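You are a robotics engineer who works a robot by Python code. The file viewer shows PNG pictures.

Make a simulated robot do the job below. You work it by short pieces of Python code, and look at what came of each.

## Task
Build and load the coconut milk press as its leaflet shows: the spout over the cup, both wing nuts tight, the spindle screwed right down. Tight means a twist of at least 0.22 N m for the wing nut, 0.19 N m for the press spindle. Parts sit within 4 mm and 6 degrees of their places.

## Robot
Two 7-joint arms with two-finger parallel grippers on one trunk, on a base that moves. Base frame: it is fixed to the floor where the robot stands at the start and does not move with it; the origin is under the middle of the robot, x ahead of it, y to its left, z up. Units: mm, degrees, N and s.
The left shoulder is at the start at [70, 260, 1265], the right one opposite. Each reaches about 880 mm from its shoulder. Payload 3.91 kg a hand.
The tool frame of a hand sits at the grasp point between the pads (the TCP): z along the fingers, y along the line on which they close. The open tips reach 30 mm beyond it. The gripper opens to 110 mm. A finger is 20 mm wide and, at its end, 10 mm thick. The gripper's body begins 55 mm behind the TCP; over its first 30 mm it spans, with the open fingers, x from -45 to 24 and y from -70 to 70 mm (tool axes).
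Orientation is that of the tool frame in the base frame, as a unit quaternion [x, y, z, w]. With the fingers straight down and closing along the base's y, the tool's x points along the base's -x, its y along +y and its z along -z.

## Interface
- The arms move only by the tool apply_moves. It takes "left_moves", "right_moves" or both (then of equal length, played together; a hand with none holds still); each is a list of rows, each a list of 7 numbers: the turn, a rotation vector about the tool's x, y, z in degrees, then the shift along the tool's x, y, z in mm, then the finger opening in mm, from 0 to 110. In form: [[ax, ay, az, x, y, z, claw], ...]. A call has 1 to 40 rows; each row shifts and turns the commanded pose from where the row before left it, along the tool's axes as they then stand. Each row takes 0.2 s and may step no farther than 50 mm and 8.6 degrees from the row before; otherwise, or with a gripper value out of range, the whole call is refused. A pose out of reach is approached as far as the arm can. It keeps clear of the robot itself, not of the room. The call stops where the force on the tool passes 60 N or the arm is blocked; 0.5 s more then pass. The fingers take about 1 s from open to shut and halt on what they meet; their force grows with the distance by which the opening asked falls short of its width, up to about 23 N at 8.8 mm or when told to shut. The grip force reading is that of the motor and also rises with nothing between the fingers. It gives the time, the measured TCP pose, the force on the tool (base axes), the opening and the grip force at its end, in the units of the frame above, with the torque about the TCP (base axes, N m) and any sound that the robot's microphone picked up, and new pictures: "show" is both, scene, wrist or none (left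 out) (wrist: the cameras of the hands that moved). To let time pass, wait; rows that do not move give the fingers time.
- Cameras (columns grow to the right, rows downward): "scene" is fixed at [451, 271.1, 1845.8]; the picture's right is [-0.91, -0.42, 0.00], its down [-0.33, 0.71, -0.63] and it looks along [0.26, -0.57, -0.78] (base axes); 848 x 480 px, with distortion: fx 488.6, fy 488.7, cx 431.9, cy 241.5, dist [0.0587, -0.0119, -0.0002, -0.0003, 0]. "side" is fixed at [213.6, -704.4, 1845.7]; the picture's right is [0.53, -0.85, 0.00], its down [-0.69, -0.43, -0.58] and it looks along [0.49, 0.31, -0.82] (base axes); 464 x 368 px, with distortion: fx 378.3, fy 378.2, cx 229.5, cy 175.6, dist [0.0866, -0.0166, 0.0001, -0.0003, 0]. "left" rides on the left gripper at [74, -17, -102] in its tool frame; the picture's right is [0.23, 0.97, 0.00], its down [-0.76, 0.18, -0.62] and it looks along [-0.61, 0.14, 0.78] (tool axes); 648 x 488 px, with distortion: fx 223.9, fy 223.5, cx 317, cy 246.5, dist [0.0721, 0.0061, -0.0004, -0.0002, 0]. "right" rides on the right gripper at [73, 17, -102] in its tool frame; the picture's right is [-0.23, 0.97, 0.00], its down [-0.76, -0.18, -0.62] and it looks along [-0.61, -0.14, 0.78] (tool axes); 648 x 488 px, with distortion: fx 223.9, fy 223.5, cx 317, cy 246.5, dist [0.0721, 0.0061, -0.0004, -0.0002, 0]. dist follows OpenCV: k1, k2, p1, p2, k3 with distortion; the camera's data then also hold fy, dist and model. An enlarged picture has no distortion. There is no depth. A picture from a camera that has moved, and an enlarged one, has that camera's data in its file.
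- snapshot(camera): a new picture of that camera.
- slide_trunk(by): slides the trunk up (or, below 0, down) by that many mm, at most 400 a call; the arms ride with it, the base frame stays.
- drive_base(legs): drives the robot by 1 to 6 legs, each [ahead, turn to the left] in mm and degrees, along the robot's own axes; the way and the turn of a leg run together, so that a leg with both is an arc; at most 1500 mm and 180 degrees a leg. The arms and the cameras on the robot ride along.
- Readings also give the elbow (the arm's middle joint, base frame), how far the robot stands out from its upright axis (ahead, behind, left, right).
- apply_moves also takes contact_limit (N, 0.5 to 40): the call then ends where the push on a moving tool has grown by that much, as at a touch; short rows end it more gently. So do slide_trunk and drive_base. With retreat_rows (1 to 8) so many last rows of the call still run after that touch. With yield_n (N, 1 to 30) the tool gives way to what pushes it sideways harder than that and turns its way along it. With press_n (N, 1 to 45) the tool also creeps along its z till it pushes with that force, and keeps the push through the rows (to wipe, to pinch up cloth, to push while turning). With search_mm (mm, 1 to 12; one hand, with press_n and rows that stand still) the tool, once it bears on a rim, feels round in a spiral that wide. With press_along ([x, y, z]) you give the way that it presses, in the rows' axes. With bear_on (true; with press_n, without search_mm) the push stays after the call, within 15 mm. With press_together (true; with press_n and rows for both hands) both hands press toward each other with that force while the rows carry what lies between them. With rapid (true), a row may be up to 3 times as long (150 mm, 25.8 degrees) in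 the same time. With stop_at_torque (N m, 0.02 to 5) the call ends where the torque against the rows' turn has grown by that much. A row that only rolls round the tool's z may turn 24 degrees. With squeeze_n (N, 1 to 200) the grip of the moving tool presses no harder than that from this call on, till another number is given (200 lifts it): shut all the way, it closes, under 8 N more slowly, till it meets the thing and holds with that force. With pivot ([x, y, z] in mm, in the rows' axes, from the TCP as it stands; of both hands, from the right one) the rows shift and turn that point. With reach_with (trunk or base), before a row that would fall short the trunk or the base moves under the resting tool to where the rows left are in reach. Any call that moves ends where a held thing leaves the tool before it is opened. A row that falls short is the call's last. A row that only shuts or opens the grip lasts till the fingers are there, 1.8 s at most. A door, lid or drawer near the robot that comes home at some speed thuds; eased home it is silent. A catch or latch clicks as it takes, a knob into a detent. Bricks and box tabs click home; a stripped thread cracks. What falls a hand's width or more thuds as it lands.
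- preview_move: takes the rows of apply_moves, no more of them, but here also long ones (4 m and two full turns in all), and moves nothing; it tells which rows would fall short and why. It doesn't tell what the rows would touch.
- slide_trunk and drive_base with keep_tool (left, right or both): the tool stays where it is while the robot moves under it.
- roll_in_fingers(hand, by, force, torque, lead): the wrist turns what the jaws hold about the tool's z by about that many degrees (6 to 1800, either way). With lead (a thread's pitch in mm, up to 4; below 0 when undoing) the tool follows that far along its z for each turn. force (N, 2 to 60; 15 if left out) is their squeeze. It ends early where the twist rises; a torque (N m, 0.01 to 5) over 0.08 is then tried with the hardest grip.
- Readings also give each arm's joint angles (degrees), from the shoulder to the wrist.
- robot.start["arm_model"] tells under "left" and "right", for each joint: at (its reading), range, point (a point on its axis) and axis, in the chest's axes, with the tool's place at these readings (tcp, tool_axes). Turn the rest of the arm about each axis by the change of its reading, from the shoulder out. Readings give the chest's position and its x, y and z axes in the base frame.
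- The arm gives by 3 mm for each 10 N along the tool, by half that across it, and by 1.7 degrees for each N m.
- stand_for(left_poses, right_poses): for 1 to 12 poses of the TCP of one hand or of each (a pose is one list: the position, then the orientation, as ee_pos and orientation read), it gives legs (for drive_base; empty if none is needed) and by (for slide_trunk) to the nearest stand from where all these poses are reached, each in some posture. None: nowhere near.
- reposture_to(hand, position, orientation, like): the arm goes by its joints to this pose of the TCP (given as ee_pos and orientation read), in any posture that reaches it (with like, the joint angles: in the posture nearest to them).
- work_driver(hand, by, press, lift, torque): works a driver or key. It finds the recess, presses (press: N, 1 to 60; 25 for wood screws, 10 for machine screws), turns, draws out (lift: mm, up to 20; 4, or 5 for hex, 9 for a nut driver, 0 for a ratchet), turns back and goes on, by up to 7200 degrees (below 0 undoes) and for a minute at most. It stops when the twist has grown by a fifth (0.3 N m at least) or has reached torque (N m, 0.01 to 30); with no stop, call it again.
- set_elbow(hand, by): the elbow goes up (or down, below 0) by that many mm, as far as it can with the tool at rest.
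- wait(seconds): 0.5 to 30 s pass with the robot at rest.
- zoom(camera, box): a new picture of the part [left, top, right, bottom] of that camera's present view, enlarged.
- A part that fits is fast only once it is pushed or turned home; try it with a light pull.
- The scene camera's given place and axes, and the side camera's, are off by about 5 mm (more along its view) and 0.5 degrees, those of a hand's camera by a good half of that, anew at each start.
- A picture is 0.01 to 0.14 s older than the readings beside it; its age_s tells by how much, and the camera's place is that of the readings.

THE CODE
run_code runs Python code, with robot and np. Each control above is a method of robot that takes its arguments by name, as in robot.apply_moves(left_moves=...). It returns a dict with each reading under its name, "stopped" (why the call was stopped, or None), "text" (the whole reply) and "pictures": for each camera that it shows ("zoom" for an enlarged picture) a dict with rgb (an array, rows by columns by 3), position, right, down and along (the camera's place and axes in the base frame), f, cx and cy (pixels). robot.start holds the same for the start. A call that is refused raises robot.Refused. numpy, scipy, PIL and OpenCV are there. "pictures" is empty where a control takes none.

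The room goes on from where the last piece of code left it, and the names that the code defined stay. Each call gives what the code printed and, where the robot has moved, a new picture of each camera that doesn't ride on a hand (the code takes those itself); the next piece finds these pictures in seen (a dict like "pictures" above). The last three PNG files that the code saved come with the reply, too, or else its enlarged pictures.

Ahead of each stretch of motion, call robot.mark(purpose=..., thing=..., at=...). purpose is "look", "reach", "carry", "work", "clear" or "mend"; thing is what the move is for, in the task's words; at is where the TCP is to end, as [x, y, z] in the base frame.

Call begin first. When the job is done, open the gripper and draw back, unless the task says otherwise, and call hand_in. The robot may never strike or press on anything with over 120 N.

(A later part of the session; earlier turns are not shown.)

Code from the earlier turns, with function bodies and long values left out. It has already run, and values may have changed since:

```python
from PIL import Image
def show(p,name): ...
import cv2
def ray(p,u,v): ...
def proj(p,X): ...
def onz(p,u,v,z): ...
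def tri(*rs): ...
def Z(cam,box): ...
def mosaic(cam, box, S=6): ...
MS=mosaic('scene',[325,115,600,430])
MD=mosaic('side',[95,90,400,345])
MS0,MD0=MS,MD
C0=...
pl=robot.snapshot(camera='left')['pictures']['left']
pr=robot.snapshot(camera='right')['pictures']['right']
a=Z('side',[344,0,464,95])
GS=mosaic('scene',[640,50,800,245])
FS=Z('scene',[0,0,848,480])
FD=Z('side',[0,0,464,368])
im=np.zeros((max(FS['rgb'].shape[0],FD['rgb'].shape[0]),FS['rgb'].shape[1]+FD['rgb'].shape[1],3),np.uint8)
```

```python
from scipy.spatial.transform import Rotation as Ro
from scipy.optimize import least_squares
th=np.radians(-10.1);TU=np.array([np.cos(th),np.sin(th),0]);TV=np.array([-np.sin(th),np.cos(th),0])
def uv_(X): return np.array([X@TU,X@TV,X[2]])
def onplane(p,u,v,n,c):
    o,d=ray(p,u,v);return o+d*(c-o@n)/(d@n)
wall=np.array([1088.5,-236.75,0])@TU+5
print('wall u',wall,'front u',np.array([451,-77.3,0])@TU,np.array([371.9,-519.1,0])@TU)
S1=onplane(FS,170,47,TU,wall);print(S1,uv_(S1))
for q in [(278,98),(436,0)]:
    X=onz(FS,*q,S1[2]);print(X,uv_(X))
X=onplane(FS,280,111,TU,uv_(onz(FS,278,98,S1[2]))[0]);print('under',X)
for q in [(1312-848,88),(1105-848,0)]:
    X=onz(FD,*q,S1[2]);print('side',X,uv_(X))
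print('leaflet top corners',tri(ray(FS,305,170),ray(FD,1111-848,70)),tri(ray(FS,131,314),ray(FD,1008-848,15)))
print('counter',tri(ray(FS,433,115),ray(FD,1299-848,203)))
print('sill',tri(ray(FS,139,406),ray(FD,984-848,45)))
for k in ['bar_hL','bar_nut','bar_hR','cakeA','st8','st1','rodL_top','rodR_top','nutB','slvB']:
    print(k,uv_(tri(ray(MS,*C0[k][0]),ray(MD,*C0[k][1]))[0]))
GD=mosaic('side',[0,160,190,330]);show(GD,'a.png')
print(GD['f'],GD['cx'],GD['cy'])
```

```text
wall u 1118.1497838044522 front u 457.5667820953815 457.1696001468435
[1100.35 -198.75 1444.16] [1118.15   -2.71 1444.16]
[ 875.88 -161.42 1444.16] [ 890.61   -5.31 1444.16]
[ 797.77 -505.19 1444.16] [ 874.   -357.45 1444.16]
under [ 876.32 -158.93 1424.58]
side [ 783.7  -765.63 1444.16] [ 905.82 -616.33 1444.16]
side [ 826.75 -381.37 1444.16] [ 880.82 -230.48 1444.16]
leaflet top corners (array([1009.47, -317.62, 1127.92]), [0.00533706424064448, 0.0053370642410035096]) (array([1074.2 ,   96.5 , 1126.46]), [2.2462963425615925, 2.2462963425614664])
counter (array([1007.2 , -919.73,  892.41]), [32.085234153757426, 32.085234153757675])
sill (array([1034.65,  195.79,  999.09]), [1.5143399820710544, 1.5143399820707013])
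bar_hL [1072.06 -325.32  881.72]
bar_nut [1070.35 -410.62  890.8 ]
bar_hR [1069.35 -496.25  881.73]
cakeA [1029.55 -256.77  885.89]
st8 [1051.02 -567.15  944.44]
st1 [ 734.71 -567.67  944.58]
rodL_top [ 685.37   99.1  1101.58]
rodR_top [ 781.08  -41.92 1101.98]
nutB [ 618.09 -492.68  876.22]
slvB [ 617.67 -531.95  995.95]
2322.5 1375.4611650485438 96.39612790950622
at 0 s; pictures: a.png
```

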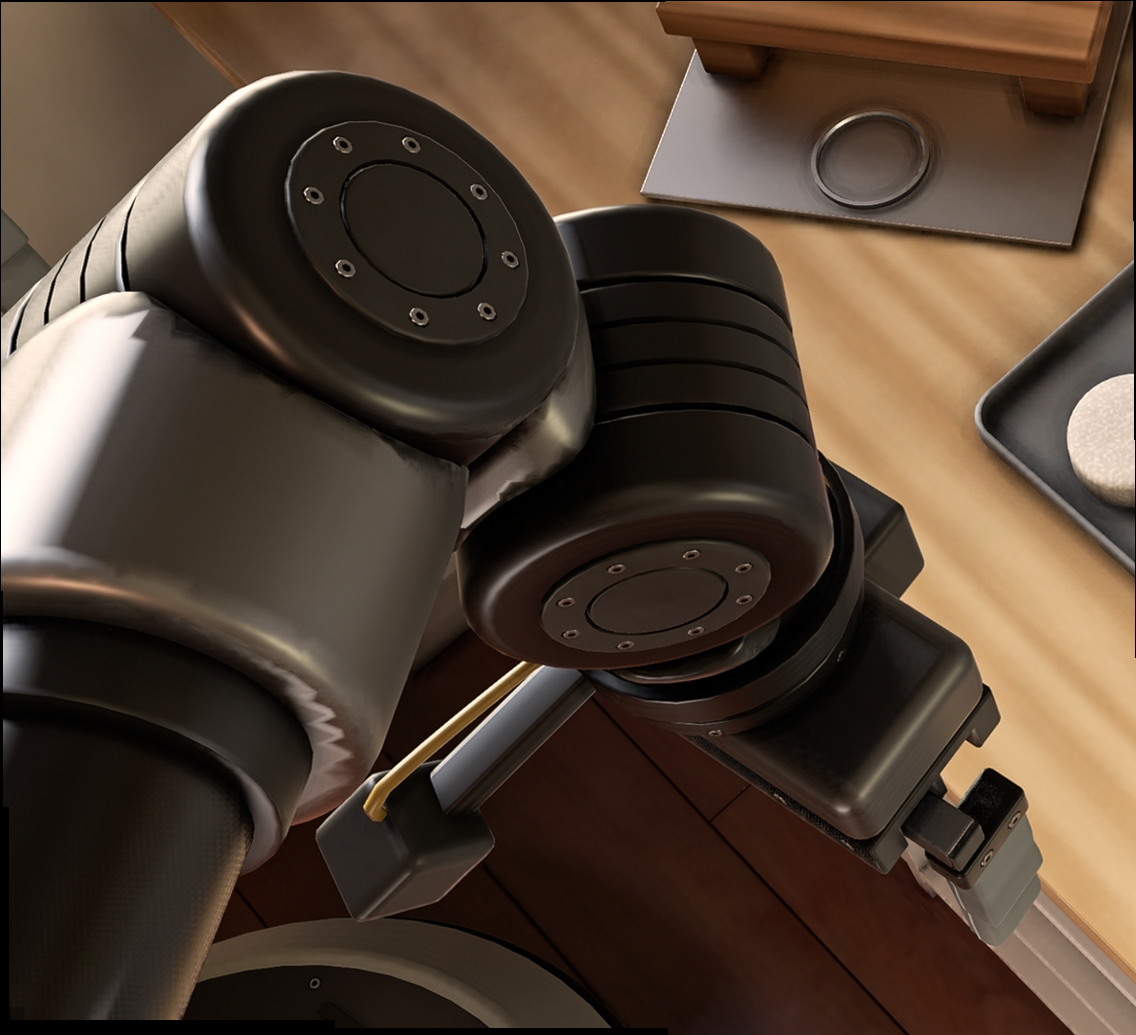

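```python
AM=robot.start['arm_model']
def rotv(ax,deg):
    ax=np.asarray(ax,float);return Ro.from_rotvec(ax/np.linalg.norm(ax)*np.radians(deg)).as_matrix()
def rod(ax,t):
    K=np.array([[0,-ax[2],ax[1]],[ax[2],0,-ax[0]],[-ax[1],ax[0],0]]);return np.eye(3)+np.sin(t)*K+(1-np.cos(t))*K@K
for h in AM:
    m=AM[h];m['A']=np.array(m['axis'])/np.linalg.norm(m['axis'],axis=1)[:,None];m['P']=np.array(m['point']);m['Rg']=np.array(m['range'])
    m['R0']=Ro.from_matrix(np.array(m['tool_axes']).T).as_matrix()
def fk(h,q):
    m=AM[h];R=np.eye(3);t=np.zeros(3);pts=[];axs=[]
    for i in range(7):
        pts.append(R@m['P'][i]+t);axs.append(R@m['A'][i])
        Ri=rod(m['A'][i],np.radians(q[i]-m['at'][i]));ti=m['P'][i]-Ri@m['P'][i]
        t=R@ti+t;R=R@Ri
    return R@np.array(m['tcp'])+t,R@m['R0'],np.array(pts),np.array(axs)
def Rz(d): return rotv([0,0,1],d)
def tool(psi,lean=0,leandir=0):
    # psi: heading of tool +x (camera side); the fingers lean toward heading leandir by lean degrees
    c,s=np.cos(np.radians(psi)),np.sin(np.radians(psi))
    R=np.array([[c,s,0],[s,-c,0],[0,0,-1.]]).T
    if lean:
        d=np.radians(leandir);R=rotv([np.sin(d),-np.cos(d),0],lean)@R
    return R
def ik(h,p,R,q0,iters=80,k0=0.3):
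    m=AM[h];q=np.array(q0,float);lo,hi=m['Rg'].T;mid=(lo+hi)/2;hw=(hi-lo)/2
    for it in range(iters):
        pp,RR,pts,axs=fk(h,q)
        e=np.r_[(p-pp)/300,Ro.from_matrix(R@RR.T).as_rotvec()]
        J=np.vstack([np.cross(axs,pp-pts).T/300,axs.T])
        Jp=J.T@np.linalg.inv(J@J.T+1e-3*np.eye(6))
        g=-((q-mid)/hw)**5*k0*(it<iters-15)
        dq=Jp@e+(np.eye(7)-Jp@J)@g
        n=np.abs(dq).max()
        if n>0.25:dq*=0.25/n
        q=np.clip(q+np.degrees(dq),lo+1,hi-1)
    pp,RR,pts,axs=fk(h,q)
    return q,np.linalg.norm(p-pp),np.degrees(np.linalg.norm(Ro.from_matrix(R@RR.T).as_rotvec())),pts
def tochest(st,p,R):
    Rb=Rz(st[2]);return Rb.T@(np.asarray(p,float)-np.array([st[0],st[1],st[3]])),Rb.T@R
poses={
'cup':([568,-453,925],tool(200)),
'cupP':([631,-143,925],tool(204)),
'pan':([905,-513,900],tool(260)),
'panHi':([780,-77,1160],tool(294)),
'floor':([685,-395,900],tool(190)),
'st1':([624,-688,955],tool(170)),
'st8':([935,-743,955],tool(170,15,-10)),
'st8b':([935,-743,955],tool(170)),
'cakeA':([968,-433,900],tool(170,10,-10)),
'bar':([982,-592,910],tool(170,25,-10)),
'nutA':([896,-375,900],tool(200)),
'nutB':([522,-593,900],tool(170)),
'slvHi':([692,-22,1250],tool(204)),
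'rodL':([692,-22,1110],tool(204)),
'rodR':([762,-178,1110],tool(204)),
}
def evalstand(st,poses=poses,verbose=True):
    out=[]
    for k,(p,R) in poses.items():
        pc,Rc=tochest(st,p,R)
        q,ep,er,pts=ik('right',pc,Rc,AM['right']['at'])
        out.append(ep)
        if verbose: print(f'{k:6s}',np.round(q),round(ep,1),round(er,1),'elbow',np.round(Rz(st[2])@pts[3]+[st[0],st[1],st[3]]))
    return out
for (u,v,hd,z) in [(150,-150,45,1200),(150,-200,60,1200)]:
    b=u*TU+v*TV;st=(b[0],b[1],hd-10,z);print(st);evalstand(st)
def Q(R): return [float(x) for x in Ro.from_matrix(R).as_quat()]
print(robot.stand_for(right_poses=[[float(x) for x in poses[k][0]]+Q(poses[k][1]) for k in ['cup','cupP','pan','panHi','st1','st8','cakeA','bar','nutB','slvHi']])['text'])
```

```text
(np.float64(121.37046808236742), np.float64(-173.98048590996356), 35, 1200)
cup    [ -7. 122. -39. 143. -36. -12. 144.] 17.4 2.2 elbow [ 555. -591. 1381.]
cupP   [-65. 145.  50. 125. -59.   2. 171.] 10.5 13.3 elbow [ 688. -337. 1319.]
pan    [-60. 126.  -3.  64. -29.  41.  64.] 0.0 0.0 elbow [ 673. -482. 1283.]
panHi  [-51. 146.  53.  75. -82.  39.  54.] 70.8 10.8 elbow [ 654. -351. 1393.]
floor  [-34. 113.   3. 124. -53.  -1. 157.] 0.0 0.0 elbow [ 616. -568. 1309.]
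st1    [ 40. 125. -79. 106. -52.  16. 125.] 0.0 0.0 elbow [ 421. -683. 1349.]
st8    [-65. 110. -11.  28.  -6.  56. 149.] 21.5 3.4 elbow [ 636. -568. 1225.]
st8b   [-65. 110.  -4.  11.   3.  78. 158.] 121.5 21.9 elbow [ 637. -565. 1226.]
cakeA  [-65. 130.  16.  58. -36.  30. 155.] 40.0 4.1 elbow [ 686. -444. 1278.]
bar    [-63. 113.  14.  55. -30.  18. 138.] 0.0 0.0 elbow [ 649. -544. 1244.]
nutA   [-64. 131.  18.  72. -43.  30. 130.] 0.0 0.0 elbow [ 686. -438. 1287.]
nutB   [ 27. 126. -90. 134. -28.  -7. 139.] 0.0 0.0 elbow [ 441. -664. 1375.]
slvHi  [-42. 146.  58.  79. -83.  48. 154.] 109.3 18.9 elbow [ 625. -370. 1435.]
rodL   [-59. 146.  70.  92. -82.  28. 167.] 69.9 11.0 elbow [ 671. -335. 1362.]
rodR   [-42. 144.  40.  99. -67.  34. 153.] 0.0 0.0 elbow [ 634. -387. 1421.]
(np.float64(112.60213177776807), np.float64(-223.2056449086854), 50, 1200)
cup    [  6. 128. -73. 143. -20. -17. 137.] 48.4 5.7 elbow [ 591. -551. 1408.]
cupP   [-55. 136.  32. 131. -50.  -1. 171.] 0.1 19.3 elbow [ 708. -307. 1341.]
pan    [-26. 107. -22.  69. -47.  31.  52.] 0.0 0.0 elbow [ 681. -518. 1278.]
panHi  [-37. 146.  31.  86. -70.  43.  65.] 6.1 1.2 elbow [ 648. -298. 1440.]
floor  [  8. 112. -44. 130. -49.  -4. 158.] 0.0 0.0 elbow [ 636. -563. 1322.]
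st1    [ 50. 139. -99. 109. -45.  16. 125.] 0.0 0.0 elbow [ 434. -669. 1367.]
st8    [  1.  97. -56.  28. -42.  47. 114.] 0.0 0.0 elbow [ 658. -567. 1222.]
st8b   [-65.  96. -17.  13.  -6.  78. 150.] 34.8 7.3 elbow [ 670. -550. 1185.]
cakeA  [-51. 108.  13.  64. -51.  19. 145.] 0.0 0.0 elbow [ 705. -477. 1255.]
bar    [ 45.  97. -71.  60. -48.   4. 121.] 0.0 0.0 elbow [ 645. -583. 1218.]
nutA   [-44. 112.   4.  80. -51.  22. 128.] 0.0 0.0 elbow [ 703. -467. 1285.]
nutB   [  11.  126. -117.  136.   11.   -9.  132.] 0.0 0.0 elbow [ 570. -582. 1396.]
slvHi  [-35. 146.  47.  84. -83.  49. 158.] 43.5 9.3 elbow [ 635. -304. 1456.]
rodL   [-49. 145.  56.  99. -76.  30. 171.] 0.0 3.0 elbow [ 672. -265. 1398.]
rodR   [-27. 133.  23. 107. -67.  32. 159.] 0.0 0.0 elbow [ 656. -397. 1426.]
legs: None
by: None
at 0 s; pictures: scene, side
```

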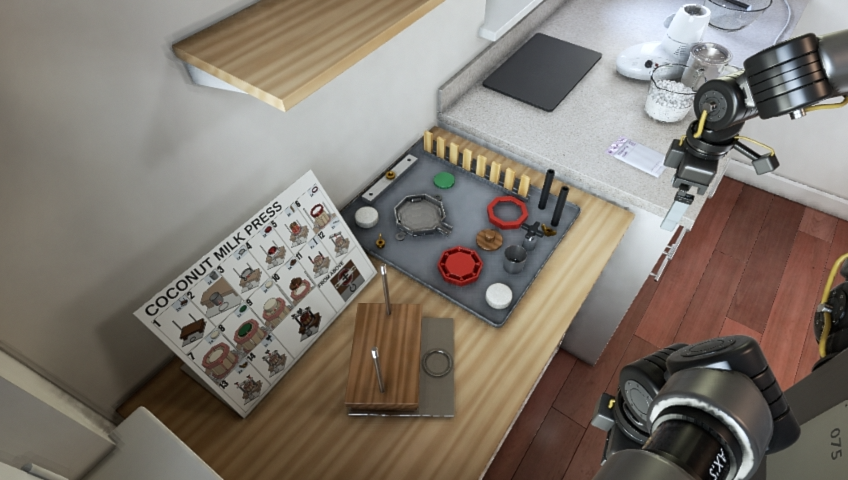

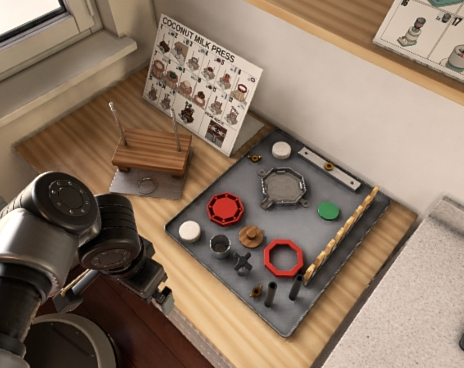

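```python
def bfk(h,q):
    m=AM[h];N=len(q);R=np.tile(np.eye(3),(N,1,1));t=np.zeros((N,3));pts=np.zeros((N,7,3));axs=np.zeros((N,7,3))
    for i in range(7):
        a=m['A'][i];P=m['P'][i]
        pts[:,i]=R@P+t;axs[:,i]=R@a
        K=np.array([[0,-a[2],a[1]],[a[2],0,-a[0]],[-a[1],a[0],0]]);th_=np.radians(q[:,i]-m['at'][i])[:,None,None]
        Ri=np.eye(3)+np.sin(th_)*K+(1-np.cos(th_))*(K@K);ti=P-Ri@P
        t=np.einsum('nij,nj->ni',R,ti)+t;R=R@Ri
    return R@np.array(m['tcp'])+t,R@m['R0'],pts,axs
def bik(h,p,R,q0,iters=60,marg=2,freeroll=False,k0=0.2):
    m=AM[h];q=np.array(q0,float);lo,hi=m['Rg'].T.copy();lo=lo+marg;hi=hi-marg
    if freeroll: lo[6]=-1e4;hi[6]=1e4
    mid=(lo+hi)/2;hw=(hi-lo)/2;I6=np.eye(6)
    for it in range(iters):
        pp,RR,pts,axs=bfk(h,q)
        e=np.c_[(p-pp)/300,Ro.from_matrix(R@RR.transpose(0,2,1)).as_rotvec()]
        J=np.concatenate([np.cross(axs,pp[:,None]-pts)/300,axs],2).transpose(0,2,1)
        g=-((q-mid)/hw)**5*k0*(it<iters-20)
        W=np.ones_like(q)
        for _ in range(2):
            Jw=J*W[:,None,:]
            Jp=Jw.transpose(0,2,1)@np.linalg.inv(Jw@Jw.transpose(0,2,1)+2e-3*I6)
            dq=np.einsum('nij,nj->ni',Jp,e-np.einsum('nij,nj->ni',Jw,g))+g*W
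            W=W*~(((q>=hi-1e-6)&(dq>0))|((q<=lo+1e-6)&(dq<0)))
        n=np.abs(dq).max(1,keepdims=True);dq*=np.minimum(1,0.3/np.maximum(n,1e-9))
        q=np.clip(q+np.degrees(dq),lo,hi)
    pp,RR,pts,axs=bfk(h,q)
    return q,np.linalg.norm(p-pp,axis=1),np.degrees(np.linalg.norm(Ro.from_matrix(R@RR.transpose(0,2,1)).as_rotvec(),axis=1)),pts
import time
t0=time.time()
xs=np.arange(800,-1,-50);ys=np.arange(300,-1001,-50)
for dz in [-50,-150,-250,-350,-450]:
    P=np.array([[x,y,dz] for x in xs for y in ys],float);N=len(P)
    q,ep,er,pts=bik('right',P,np.tile(tool(180),(N,1,1)),np.tile(AM['right']['at'],(N,1)),freeroll=True,marg=3)
    ok=((ep<1)&(er<0.3)).reshape(len(xs),len(ys))
    print('dz',dz,' y from 300 to -1000')
    for x,row in zip(xs,ok):
        if row.any():print(f'{x:4d}',''.join('#' if o else '.' for o in row))
print(time.time()-t0)
```

```text
dz -50  y from 300 to -1000
 550 ..............####..#......
 500 .............#########.....
 450 ............###########....
 400 ...........#############...
 350 ...........#############...
 300 ..............##########...
 250 ................#########..
 200 ................#########..
 150 .................########..
 100 ..................#######..
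  50 ....................#####..
   0 .....................####..
dz -150  y from 300 to -1000
 600 ...............###.........
 550 .............########......
 500 ............##########.....
 450 ...........############....
 400 ...........#############...
 350 .............###########...
 300 ...............##########..
 250 ................#########..
 200 .................########..
 150 .................########..
 100 ..................########.
  50 ..................########.
   0 ....................#####..
dz -250  y from 300 to -1000
 550 ..............######.......
 500 ............#########......
 450 ............##########.....
 400 ............###########....
 350 .............###########...
 300 ...............#########...
 250 ................#########..
 200 .................########..
 150 .................########..
 100 .................########..
  50 .................########..
   0 .................########..
dz -350  y from 300 to -1000
 500 ................#..........
 450 ..............######.......
 400 ..............#######......
 350 .............#########.....
 300 ..............#########....
 250 ...............##########..
 200 ................#########..
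 150 ................#########..
 100 .................########..
  50 .................########..
   0 ................#########..
dz -450  y from 300 to -1000
 350 ....................###....
 300 .................#######...
 250 ................########...
 200 ................########...
 150 ..............##########...
 100 ..............###########..
  50 ..............###########..
   0 ........#.....##########...
2.799872398376465
at 0 s; pictures: none, as the robot has not moved
```

```python
qB=[126.5,-2,-91.7,123.7,-65.5,28,0]
print(fk('right',qB)[:2])
xs=np.arange(800,-1,-50);ys=np.arange(500,-901,-50)
for dz in [50,-50,-150,-250,-350,-450]:
    P=np.array([[x,y,dz] for x in xs for y in ys],float);N=len(P)
    ok=np.zeros(N,bool)
    for s in [qB,[100,30,-60,70,-40,30,0],[150,50,-120,80,-40,30,0]]:
        q,ep,er,pts=bik('right',P,np.tile(tool(180),(N,1,1)),np.tile(s,(N,1)),freeroll=True,marg=3,iters=100,k0=0.05)
        ok|=(ep<1)&(er<0.3)&(q[:,1]<90)
    ok=ok.reshape(len(xs),len(ys))
    print('dz',dz,' y from 500 to -900')
    for x,row in zip(xs,ok):
        if row.any():print(f'{x:4d}',''.join('#' if o else '.' for o in row))
```

```text
(array([ 316.17,   14.52, -105.35]), array([[ 0.75,  0.66,  0.  ],
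       [ 0.66, -0.75, -0.  ],
       [ 0.  ,  0.  , -1.  ]]))
dz 50  y from 500 to -900
 600 .............##..............
 550 ..........#######............
 500 .........#########...........
 450 ........##########...........
 400 ........##########...........
 350 .......##########............
 300 .......##########............
 250 .......########..............
 200 .......######................
 150 .......######................
 100 .......#####.................
  50 .......#####.................
   0 ........#####................
dz -50  y from 500 to -900
 650 ............#####............
 600 ..........##########.........
 550 .........###########.........
 500 ........############.........
 450 ........############.........
 400 ........###########..........
 350 .......############..........
 300 .......######................
 250 .......#####.................
 200 ........###..................
 150 ........###..................
 100 ........###..................
  50 ........###..................
   0 .........##..................
dz -150  y from 500 to -900
 650 ..........##########.........
 600 .........#############.......
 550 .........##############......
 500 ........###############......
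 450 ........##############.......
 400 ........############.........
 350 ........######....#..........
 300 ........####.................
 250 ........###..................
 200 .........#...................
dz -250  y from 500 to -900
 700 .............#####...........
 650 ..........###########........
 600 .........##############......
 550 .........###############.....
 500 ........#################....
 450 ........##################...
 400 ........###################..
 350 ........######...####.....#..
 300 ........####.......#.........
 250 .........##..................
  50 ............................#
dz -350  y from 500 to -900
 700 ..............####...........
 650 ...........##########........
 600 ..........#############......
 550 .........###############.....
 500 ........#################....
 450 ........##################...
 400 ........###################..
 350 ........###################..
 300 ........######....###....###.
 250 .........###.......#.......##
 200 ...........................##
 150 ............................#
 100 ............................#
dz -450  y from 500 to -900
 700 .............#####...........
 650 ..........#.########.........
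 600 ..........############.......
 550 .........###############.....
 500 .........################....
 450 ........##################...
 400 ........###################..
 350 ........###################..
 300 ........####################.
 250 .........#############...###.
 200 ..........####...###......##.
 150 ............#.....##.......#.
 100 ..................#........##
  50 ..................#........##
   0 ..................##.......#.
at 0 s; pictures: none, as the robot has not moved
```

```python
FL=Z('left',[0,0,648,488]);FR=Z('right',[0,0,648,488])
def overlay(p,curves,name,box=None,scale=1,col=(0,255,0)):
    im=np.ascontiguousarray(np.asarray(p['rgb']).astype(np.uint8)).copy();x0=y0=0
    if box is not None:
        x0,y0=max(0,int(box[0])),max(0,int(box[1]));im=im[y0:int(box[3]),x0:int(box[2])]
    im=np.ascontiguousarray(cv2.resize(im,None,fx=scale,fy=scale,interpolation=cv2.INTER_CUBIC))
    for i,c in enumerate(curves):
        c=np.atleast_2d(np.asarray(c,float))
        c=c[(c-p['position'])@p['along']>5]
        if len(c)==0: continue
        uv=(proj(p,c)-[x0,y0]+0.5)*scale-0.5
        if len(c)==1: cv2.circle(im,tuple(np.round(uv[0]*16).astype(int).tolist()),24,(255,0,255),-1,cv2.LINE_AA,4)
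        else: cv2.polylines(im,[np.round(uv*16).astype(np.int32)],False,col,1,cv2.LINE_AA,4)
    if name: Image.fromarray(im).save(name)
    return im
def circ(c,r,n=48,a0=0):
    t=np.radians(a0)+np.linspace(0,2*np.pi,n+1);return np.asarray(c,float)+r*np.c_[np.cos(t),np.sin(t),0*t]
def hcat(ims,name):
    H=max(i.shape[0] for i in ims);Image.fromarray(np.hstack([np.pad(i,((0,H-i.shape[0]),(0,4),(0,0))) for i in ims])).save(name)
fr=[np.array([457*TU+v*TV+[0,0,z] for v in np.linspace(-690,430,20)]) for z in (0,861)]
cur=[circ([0,0,150],284),circ([0,0,150],240)]+fr
hcat([overlay(FL,cur,None,scale=1.4),overlay(FR,cur,None,scale=1.4)],'a.png')
overlay(FD,cur,'b.png',scale=2)
print(FL['f'],FL['cx'],FL['cy'])
```

```text
241.4 321.6 245.5
at 0 s; pictures: a.png, b.png
```

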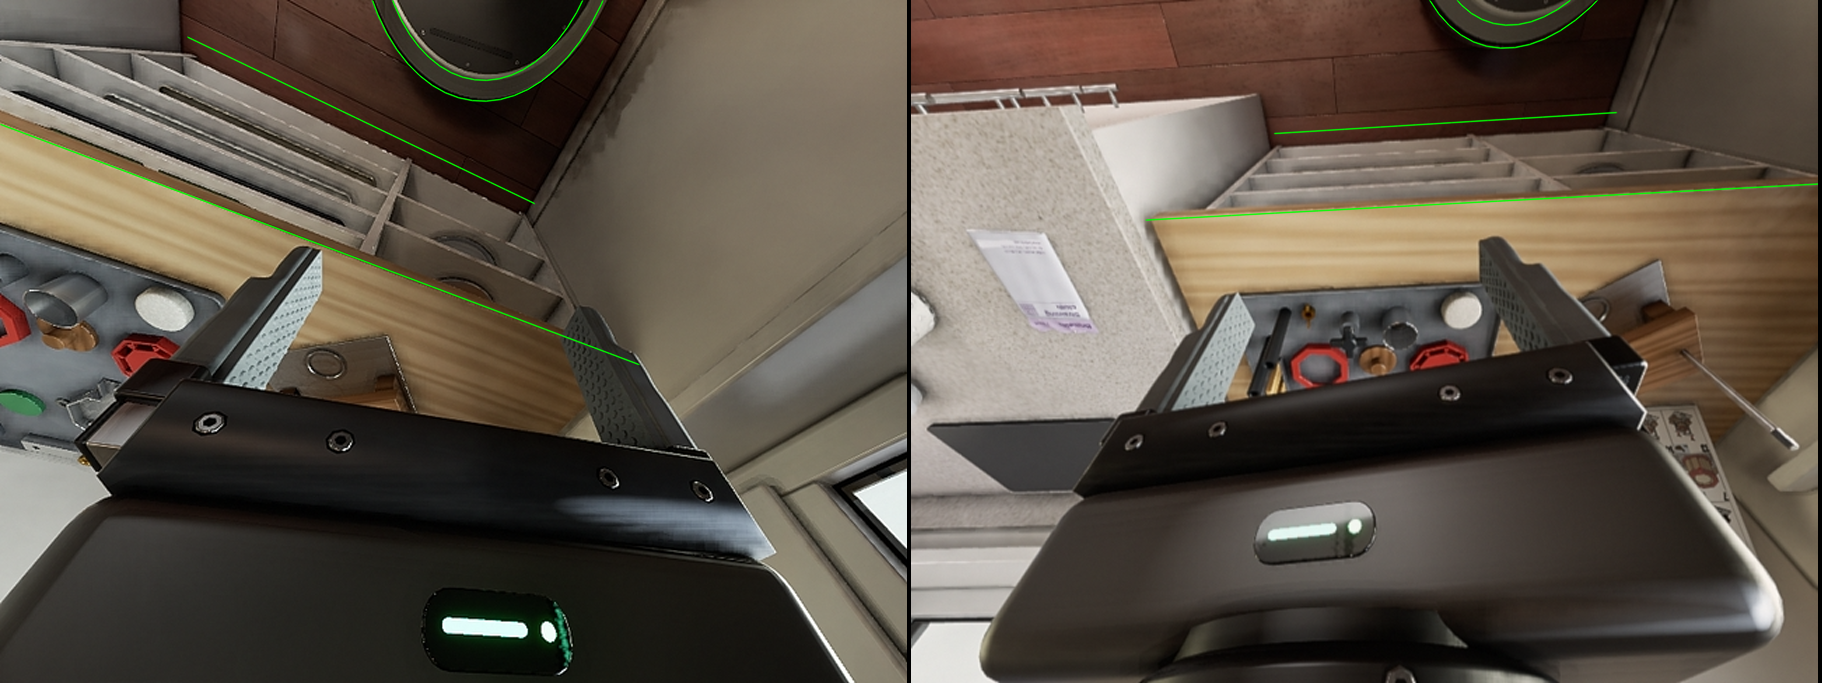

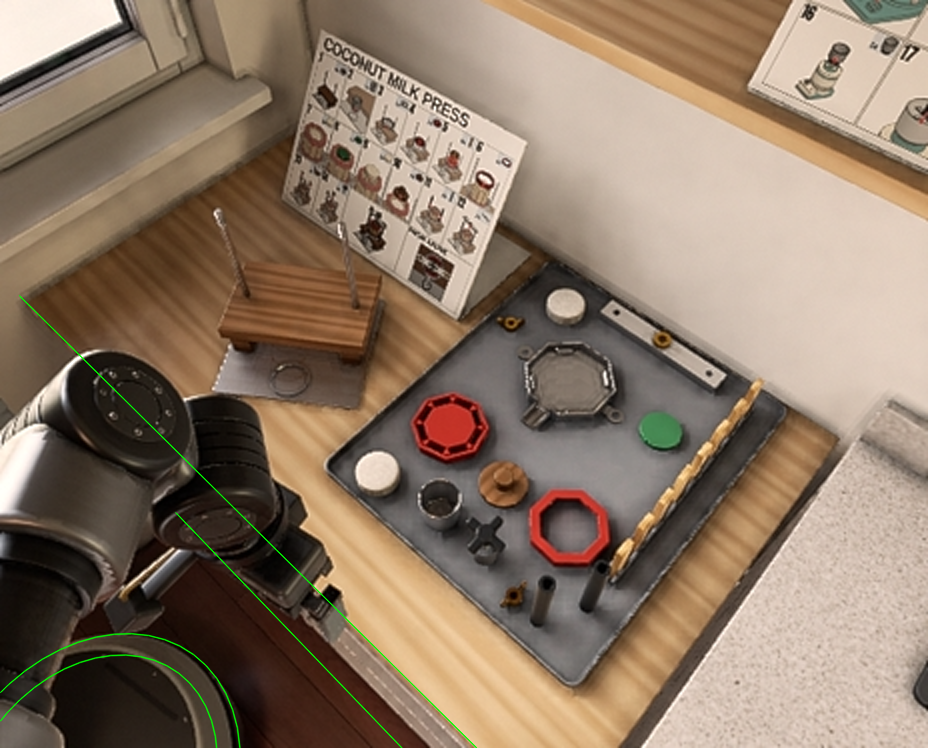

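```python
for a,b in [((410,158),(1478-911,137)),((527,213),(1610-911,128)),((196,56),(1277-911,146)),((364,252),(1566-911,189))]:
    X,e=tri(ray(FL,a[0]/1.4,a[1]/1.4),ray(FR,b[0]/1.4,b[1]/1.4));print(uv_(X),e,uv_(onz(FL,a[0]/1.4,a[1]/1.4,0)),uv_(onz(FR,b[0]/1.4,b[1]/1.4,0)))
print('left wall',uv_(onz(FL,665/1.4,0,0)),uv_(onz(FL,535/1.4,205/1.4,0)))
hcat([Z('left',[240,80,400,200])['rgb'],Z('right',[360,70,520,190])['rgb']],'a.png')
poses={
'cup':([568,-453,925],tool(200)),
'cupP':([631,-143,925],tool(204)),
'pan':([905,-513,900],tool(260)),
'panHi':([780,-77,1160],tool(294)),
'floor':([685,-395,900],tool(190)),
'cakeB':([569,-351,900],tool(190)),
'st1':([624,-688,955],tool(170)),
'st1h':([624,-688,1020],tool(170)),
'st6':([846,-727,955],tool(170)),
'st7':([890,-735,955],tool(170)),
'st8':([935,-743,955],tool(170)),
'st8t':([935,-743,955],tool(170,20,-10)),
'green':([843,-653,895],tool(170)),
'cakeA':([968,-433,900],tool(170)),
'bar':([982,-592,910],tool(170,20,-10)),
'nutA':([896,-375,900],tool(200)),
'nutB':([522,-593,900],tool(170)),
'slvB':([515,-632,1000],tool(170)),
'slvHi':([692,-22,1250],tool(204)),
'rodL':([692,-22,1110],tool(204)),
'rodR':([762,-178,1110],tool(204)),
'ctr':([727,-100,1020],tool(204)),
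}
names=list(poses)
sts=[]
for u in [200]:
  for v in [0,-60,-120,-180,-240,-300]:
    for hd in [20,30,40,50,60]:
      for z in [1265,1330]:
        b=u*TU+v*TV;sts.append((b[0],b[1],hd-10,z,u,v,hd))
PP=[];RRs=[]
for st in sts:
    for k in names:
        pc,Rc=tochest(st,*poses[k]);PP.append(pc);RRs.append(Rc)
PP=np.array(PP);RRs=np.array(RRs);best=np.full(len(PP),1e9)
for s in [qB,[100,30,-60,70,-40,30,0]]:
    q,ep,er,pts=bik('right',PP,RRs,np.tile(s,(len(PP),1)),freeroll=True,marg=3,iters=90,k0=0.05)
    best=np.minimum(best,ep+er*5+1e3*(q[:,1]>90))
best=best.reshape(len(sts),-1)
for i in np.argsort(np.minimum(best,200).sum(1))[:20]:
    print(sts[i][3:],{k:int(e) for k,e in zip(names,best[i]) if e>2})
```

```text
[491.42 -22.25  54.59] [5.543823255934802, 5.543823255934897] [496.82 -24.8    0.  ] [504.6  -5.1   0. ]
[498.73 425.35   4.09] [2.1511694587667485, 2.1511694587665717] [497.41 426.07   0.  ] [501.4  428.66   0.  ]
[ 503.86 -700.06  -58.7 ] [0.3500059904189965, 0.35000599041901137] [ 492.61 -668.39   -0.  ] [ 495.65 -686.94    0.  ]
[508.05 -35.33 701.64] [16.76407217329814, 16.76407217329802] [879.5  -83.47   0.  ] [687.2 344.5   0. ]
left wall [-120.22  471.95    0.  ] [461.74 437.74   0.  ]
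(1330, 200, -180, 20) {'pan': 10, 'st7': 50, 'st8': 57, 'cakeA': 45, 'bar': 4, 'nutA': 4, 'slvHi': 17, 'rodL': 4}
(1265, 200, -180, 20) {'panHi': 6, 'st1h': 14, 'st7': 47, 'st8': 101, 'cakeA': 22, 'slvB': 30, 'slvHi': 29, 'rodL': 7}
(1330, 200, -300, 30) {'panHi': 38, 'st8': 41, 'cakeA': 81, 'nutA': 4, 'slvB': 37, 'slvHi': 64, 'rodL': 54}
(1330, 200, -240, 20) {'pan': 24, 'panHi': 57, 'st7': 34, 'st8': 43, 'cakeA': 60, 'bar': 6, 'slvHi': 78, 'rodL': 65, 'ctr': 11}
(1265, 200, -240, 20) {'pan': 3, 'panHi': 60, 'st7': 28, 'st8': 87, 'cakeA': 37, 'nutA': 14, 'slvB': 23, 'slvHi': 89, 'rodL': 68, 'ctr': 8}
(1265, 200, -300, 30) {'panHi': 47, 'st1h': 91, 'st8': 39, 'cakeA': 66, 'nutB': 15, 'slvB': 70, 'slvHi': 69, 'rodL': 62}
(1330, 200, -120, 20) {'pan': 4, 'st6': 16, 'st7': 66, 'st8': 124, 'st8t': 20, 'cakeA': 32, 'bar': 8, 'slvB': 1000}
(1330, 200, -240, 30) {'st1h': 331, 'st8': 48, 'cakeA': 56, 'slvB': 1011, 'slvHi': 3}
(1265, 200, -240, 30) {'panHi': 4, 'st1': 331, 'st1h': 63, 'st8': 46, 'cakeA': 40, 'nutB': 9, 'slvB': 234, 'slvHi': 13}
(1265, 200, -120, 20) {'st1h': 201, 'st6': 10, 'st7': 62, 'st8': 124, 'cakeA': 16, 'slvB': 247}
(1330, 200, -300, 40) {'st1': 1000, 'st1h': 1000, 'cakeA': 26, 'slvB': 1059}
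(1265, 200, -300, 40) {'cup': 16, 'panHi': 7, 'st1': 1000, 'st1h': 244, 'cakeA': 5, 'nutB': 40, 'slvB': 260, 'slvHi': 16}
(1265, 200, -300, 20) {'pan': 25, 'panHi': 118, 'st7': 21, 'st8': 75, 'cakeA': 60, 'slvB': 31, 'slvHi': 146, 'rodL': 130, 'rodR': 17, 'ctr': 68}
(1330, 200, -300, 20) {'pan': 42, 'panHi': 117, 'st7': 27, 'st8': 38, 'cakeA': 76, 'bar': 16, 'nutA': 21, 'slvB': 2, 'slvHi': 138, 'rodL': 127, 'rodR': 15, 'ctr': 77}
(1330, 200, -180, 30) {'st1': 383, 'st1h': 309, 'st7': 9, 'st8': 67, 'cakeA': 36, 'slvB': 1000}
(1330, 200, -300, 50) {'cup': 2, 'st1': 1000, 'st1h': 365, 'nutB': 1000, 'slvB': 379}
(1330, 200, -240, 40) {'st1': 1000, 'st1h': 1000, 'st8': 19, 'nutB': 1000, 'slvB': 1019}
(1330, 200, -180, 40) {'st1': 1000, 'st1h': 521, 'st8': 27, 'nutB': 1000, 'slvB': 393}
(1265, 200, -240, 40) {'cup': 37, 'st1': 1000, 'st1h': 289, 'st8': 23, 'nutB': 1016, 'slvB': 299}
(1265, 200, -180, 30) {'cup': 11, 'st1': 309, 'st1h': 260, 'st7': 7, 'st8': 68, 'cakeA': 21, 'nutB': 1000, 'slvB': 268}
at 0 s; pictures: a.png
```

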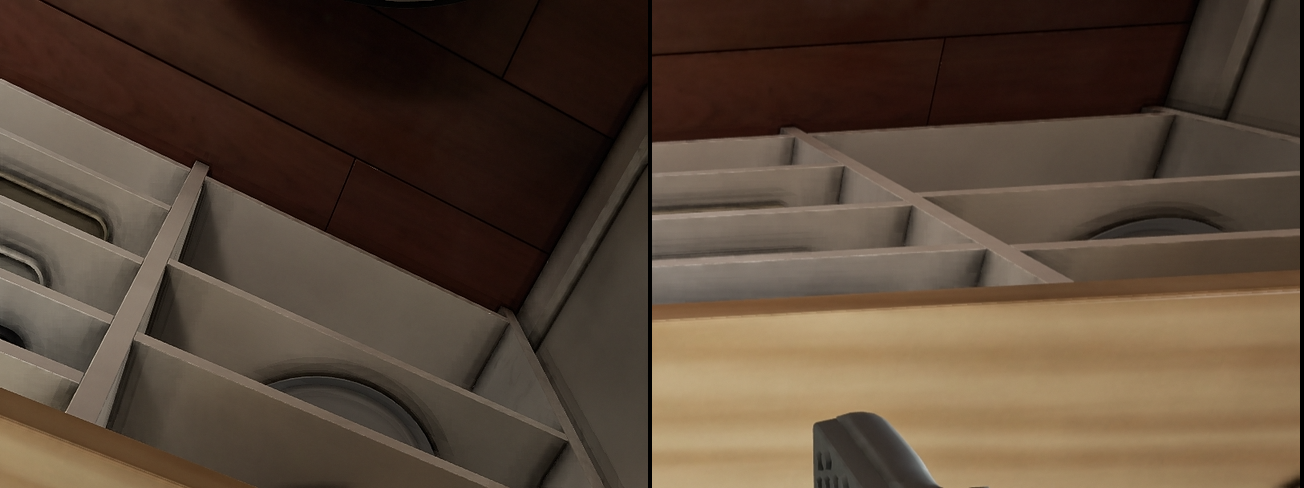

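```python
from scipy import ndimage as ndi
m=AM['right'];rng=np.random.default_rng(0)
GX=np.arange(-100,801,20.);GY=np.arange(-1000,401,20.);GZ=np.arange(-600,101,20.)
def reachmap(zt,n=8):
    vox=np.zeros((len(GX),len(GY),len(GZ)),np.float32)-1
    lo,hi=m['Rg'].T
    for rep in range(n):
        N=400000
        q=np.zeros((N,7))+m['at']
        q[:,0]=rng.uniform(20,170,N);q[:,1]=rng.uniform(-23,85,N);q[:,2]=rng.uniform(-147,30,N);q[:,3]=rng.uniform(10,144,N)
        R=np.tile(np.eye(3),(N,1,1));t=np.zeros((N,3))
        def step(R,t,i,dq):
            a=m['A'][i];P=m['P'][i];K=np.array([[0,-a[2],a[1]],[a[2],0,-a[0]],[-a[1],a[0],0]]);th_=np.radians(dq)[:,None,None]
            Ri=np.eye(3)+np.sin(th_)*K+(1-np.cos(th_))*(K@K)
            return R@Ri,np.einsum('nij,nj->ni',R,P-Ri@P)+t
        for i in range(4):R,t=step(R,t,i,q[:,i]-m['at'][i])
        z=np.einsum('nji,j->ni',R,zt);a5=m['A'][4];a6=m['A'][5];b=np.cross(a5,a6);z0=m['R0'][:,2]
        for sg in (0,180):
            d5=np.degrees(np.arctan2(-(z@a6),z@b))+sg
            q5=(d5+m['at'][4]+180)%360-180;k=np.abs(q5)<84
            R5,t5=step(R[k],t[k],4,q5[k]-m['at'][4]);z5=np.einsum('nji,j->ni',R5,zt)
            d6=np.degrees(np.arctan2(z5@np.cross(a6,z0),z5@z0));q6=(d6+m['at'][5]+180)%360-180
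            R6,t6=step(R5,t5,5,d6);p=R6@np.array(m['tcp'])+t6
            qq=np.c_[q[k,:4],q5[k],q6];mg=np.minimum(qq-lo[:6],hi[:6]-qq).min(1)
            idx=np.round((p-[GX[0],GY[0],GZ[0]])/20).astype(int)
            g=(mg>0)&(idx>=0).all(1)&(idx<vox.shape).all(1)
            np.maximum.at(vox,tuple(idx[g].T),mg[g])
    return vox
t0=time.time();VOX=reachmap(np.array([0,0,-1.]));print(time.time()-t0)
ok=ndi.binary_closing(VOX>3);SD=(ndi.distance_transform_edt(ok)-ndi.distance_transform_edt(~ok))*20-20*ok
import matplotlib
```

```text
12.024901628494263
Traceback (most recent call last):
  File "code12", line 32, in <module>
    import matplotlib
ModuleNotFoundError: No module named 'matplotlib'
at 0 s; pictures: none, as the robot has not moved
```

```python
ok=ndi.binary_closing(VOX>3)
SD=(ndi.distance_transform_edt(ok,sampling=(1,1,1.5))-ndi.distance_transform_edt(~ok,sampling=(1,1,1.5)))*20-20*ok
def marg(st,p):
    pc,_=tochest(st,p,np.eye(3));return float(ndi.map_coordinates(SD,((pc-[GX[0],GY[0],GZ[0]])/20)[:,None],order=1,mode='nearest')[0])
ks=[k for k in names if k not in('st8t',)]
for v in [-200,-280]:
  print('v',v);print('         ',' '.join(f'{k:>5s}' for k in ks))
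  for z in [1265,1340,1410]:
    for hd in [10,20,30,40,50]:
        b=180*TU+v*TV;st=(b[0],b[1],hd-10,z)
        print(z,f'{hd:4d}',' '.join(f'{marg(st,poses[k][0]):5.0f}' for k in ks))
```

```text
v -200
            cup  cupP   pan panHi floor cakeB   st1  st1h   st6   st7   st8 green cakeA   bar  nutA  nutB  slvB slvHi  rodL  rodR   ctr
1265   10    89    18   -28  -108   175   125   157   113   -12   -43   -84     6   -62   -66   -30    69    40  -117  -100   -10   -48
1265   20    43    90    12   -38   171    82    52    17    24   -15   -55    43   -43   -67     7    45    -4   -50   -33    69    22
1265   30     3   161    46    16   131    36   -49   -72    51    11   -26    78    -6   -28    52   -17   -95    10    35   130   103
1265   40   -15   132    81    60    91     6  -158  -173    41    23   -16    60    26    -3    90   -99  -179    39   114   140   166
1265   50   -65    89    63    75    30   -28  -209  -222   -15     4   -30   -18    51     9   123  -154  -216    70   153   136   155
1340   10   131    13   -43   -99   146   169   178   163   -20   -55   -99    -6   -82   -83   -48   128    65  -107  -100   -10   -53
1340   20    93    82    -2   -25   194   130    73    56    15   -26   -66    26   -62   -81     2    88    21   -44   -27    71    21
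1340   30    62   162    30    67   179    96   -29   -44    37    -4   -39    52   -25   -50    37     9   -62    27    42   136   101
1340   40    33   173    56   112   144    60  -129  -155    40     7   -28    60     5   -24    73   -57  -144    70   123   179   149
1340   50   -10   134    67   133    53    31  -202  -206     5    23   -19    13    31   -21    96   -95  -191   110   175   148   174
1410   10   152    11   -76   -92   111   115   163   178   -39   -78  -120   -40  -111  -107   -75   115   107  -100  -104   -10   -59
1410   20   143    82   -38   -22   115   115   108    75    -6   -47   -88   -12   -91  -109   -35   112    45   -33   -33    68    16
1410   30   121   148    -4    65   115   115    14   -27    22   -18   -59    17   -53   -73     3    55   -39    36    36   123    97
1410   40    92   152    24   112   115   110   -77  -125    24   -12   -52    38   -19   -44    37    -4  -106   118   121   173   142
1410   50    30   152    42   154    96    97  -133  -201    26     2   -38    49     8   -35    64   -30  -125   157   169   155   186
v -280
            cup  cupP   pan panHi floor cakeB   st1  st1h   st6   st7   st8 green cakeA   bar  nutA  nutB  slvB slvHi  rodL  rodR   ctr
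1265   10   114   -50   -39  -178   132   149   154   141     5   -30   -66     8   -72   -62   -52    64    28  -194  -177   -84  -122
1265   20    73    12    -5  -107   183   126   107    63    44     3   -40    46   -61   -70    -9    33    -6  -123  -106     0   -48
1265   30    25    86    36     2   158    82     7   -22    72    29    -9    83   -27   -30    24    10   -46   -60   -37    79    27
1265   40   -12   168    72    36   120    37   -92  -118    63    51     8    93     9     2    66   -34  -120   -14    46   105   100
1265   50   -30   153    96    29    84     5  -194  -215   -17    24    -2     5    41    18   102   -99  -195    17   114   123   149
1340   10   157   -52   -59  -172   109   144   186   158   -18   -49   -86   -15   -92   -80   -70   125    54  -183  -177   -74  -122
1340   20   116     5   -22   -96   157   170   126   112    25   -16   -58    27   -80   -87   -32    91    17  -117  -104    -1   -48
1340   30    79    82    20     4   198   130    21    12    58    15   -26    58   -46   -48     7    61    -8   -46   -32    81    29
1340   40    47   163    48    55   170    97   -74   -89    72    39    -1    89    -4   -24    49     5   -76    18    46   128    98
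1340   50    18   189    80   108   129    60  -165  -191     4    36     4    39    18    -4    78   -49  -152    62   114   174   135
1410   10   152   -62   -90  -167    85   115   177   187   -25   -65  -103   -36  -120  -104  -100   115    97  -177  -180   -80  -134
1410   20   152     5   -46   -96   115   115   158   127     9   -31   -71    -2  -111  -113   -59   115    65  -106  -105    -5   -58
1410   30   133    81    -9    -1   115   115    60    23    30    -7   -46    32   -74   -74   -18   107    31   -37   -37    79    33
1410   40   110   136    23    47   115   115   -25   -70    46     9   -21    58   -37   -51    20    59   -39    50    43   113    82
1410   50    87   152    49    94   115   111  -106  -162    32    25   -12    69    -9   -31    51    10   -93   118   110   155   126
at 0 s; pictures: none, as the robot has not moved
```

```python
def ortho(p,c,half,ppm=6,ang=0,grid=10):
    # top view of the plane z=c[2]; picture up = heading ang, right = heading ang-90
    n=int(2*half*ppm);s=(np.arange(n)-n/2+0.5)/ppm
    e1=np.array([np.cos(np.radians(ang)),np.sin(np.radians(ang)),0]);e2=np.array([e1[1],-e1[0],0])
    X=np.asarray(c,float)+s[None,:,None]*e2-s[:,None,None]*e1
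    uv=proj(p,X).astype(np.float32)
    im=np.ascontiguousarray(cv2.remap(np.asarray(p['rgb']).astype(np.uint8),uv[...,0],uv[...,1],cv2.INTER_CUBIC))
    if grid:
        for g in np.arange(-(half//grid)*grid,half+1,grid):
            for h_ in np.arange(-(half//grid)*grid,half+1,grid):
                x,y=int(round(n/2+g*ppm-0.5)),int(round(n/2+h_*ppm-0.5))
                cv2.drawMarker(im,(x,y),(0,255,0) if g or h_ else (0,255,255),cv2.MARKER_CROSS,5 if g or h_ else 15,1)
    return im
def both(c,half,ppm,ang,name,ps=None):
    hcat([ortho(p,c,half,ppm,ang) for p in (ps or (MS0,MD0))],name)
both([685.2,-395.5,881.3],60,8,-10,'a.png')
both([848.3,-503.2,884],100,4.8,-10,'b.png')
both([639.7,-611.1,882],60,8,-10,'c.png')
```

```text
at 0 s; pictures: a.png, b.png, c.png
```

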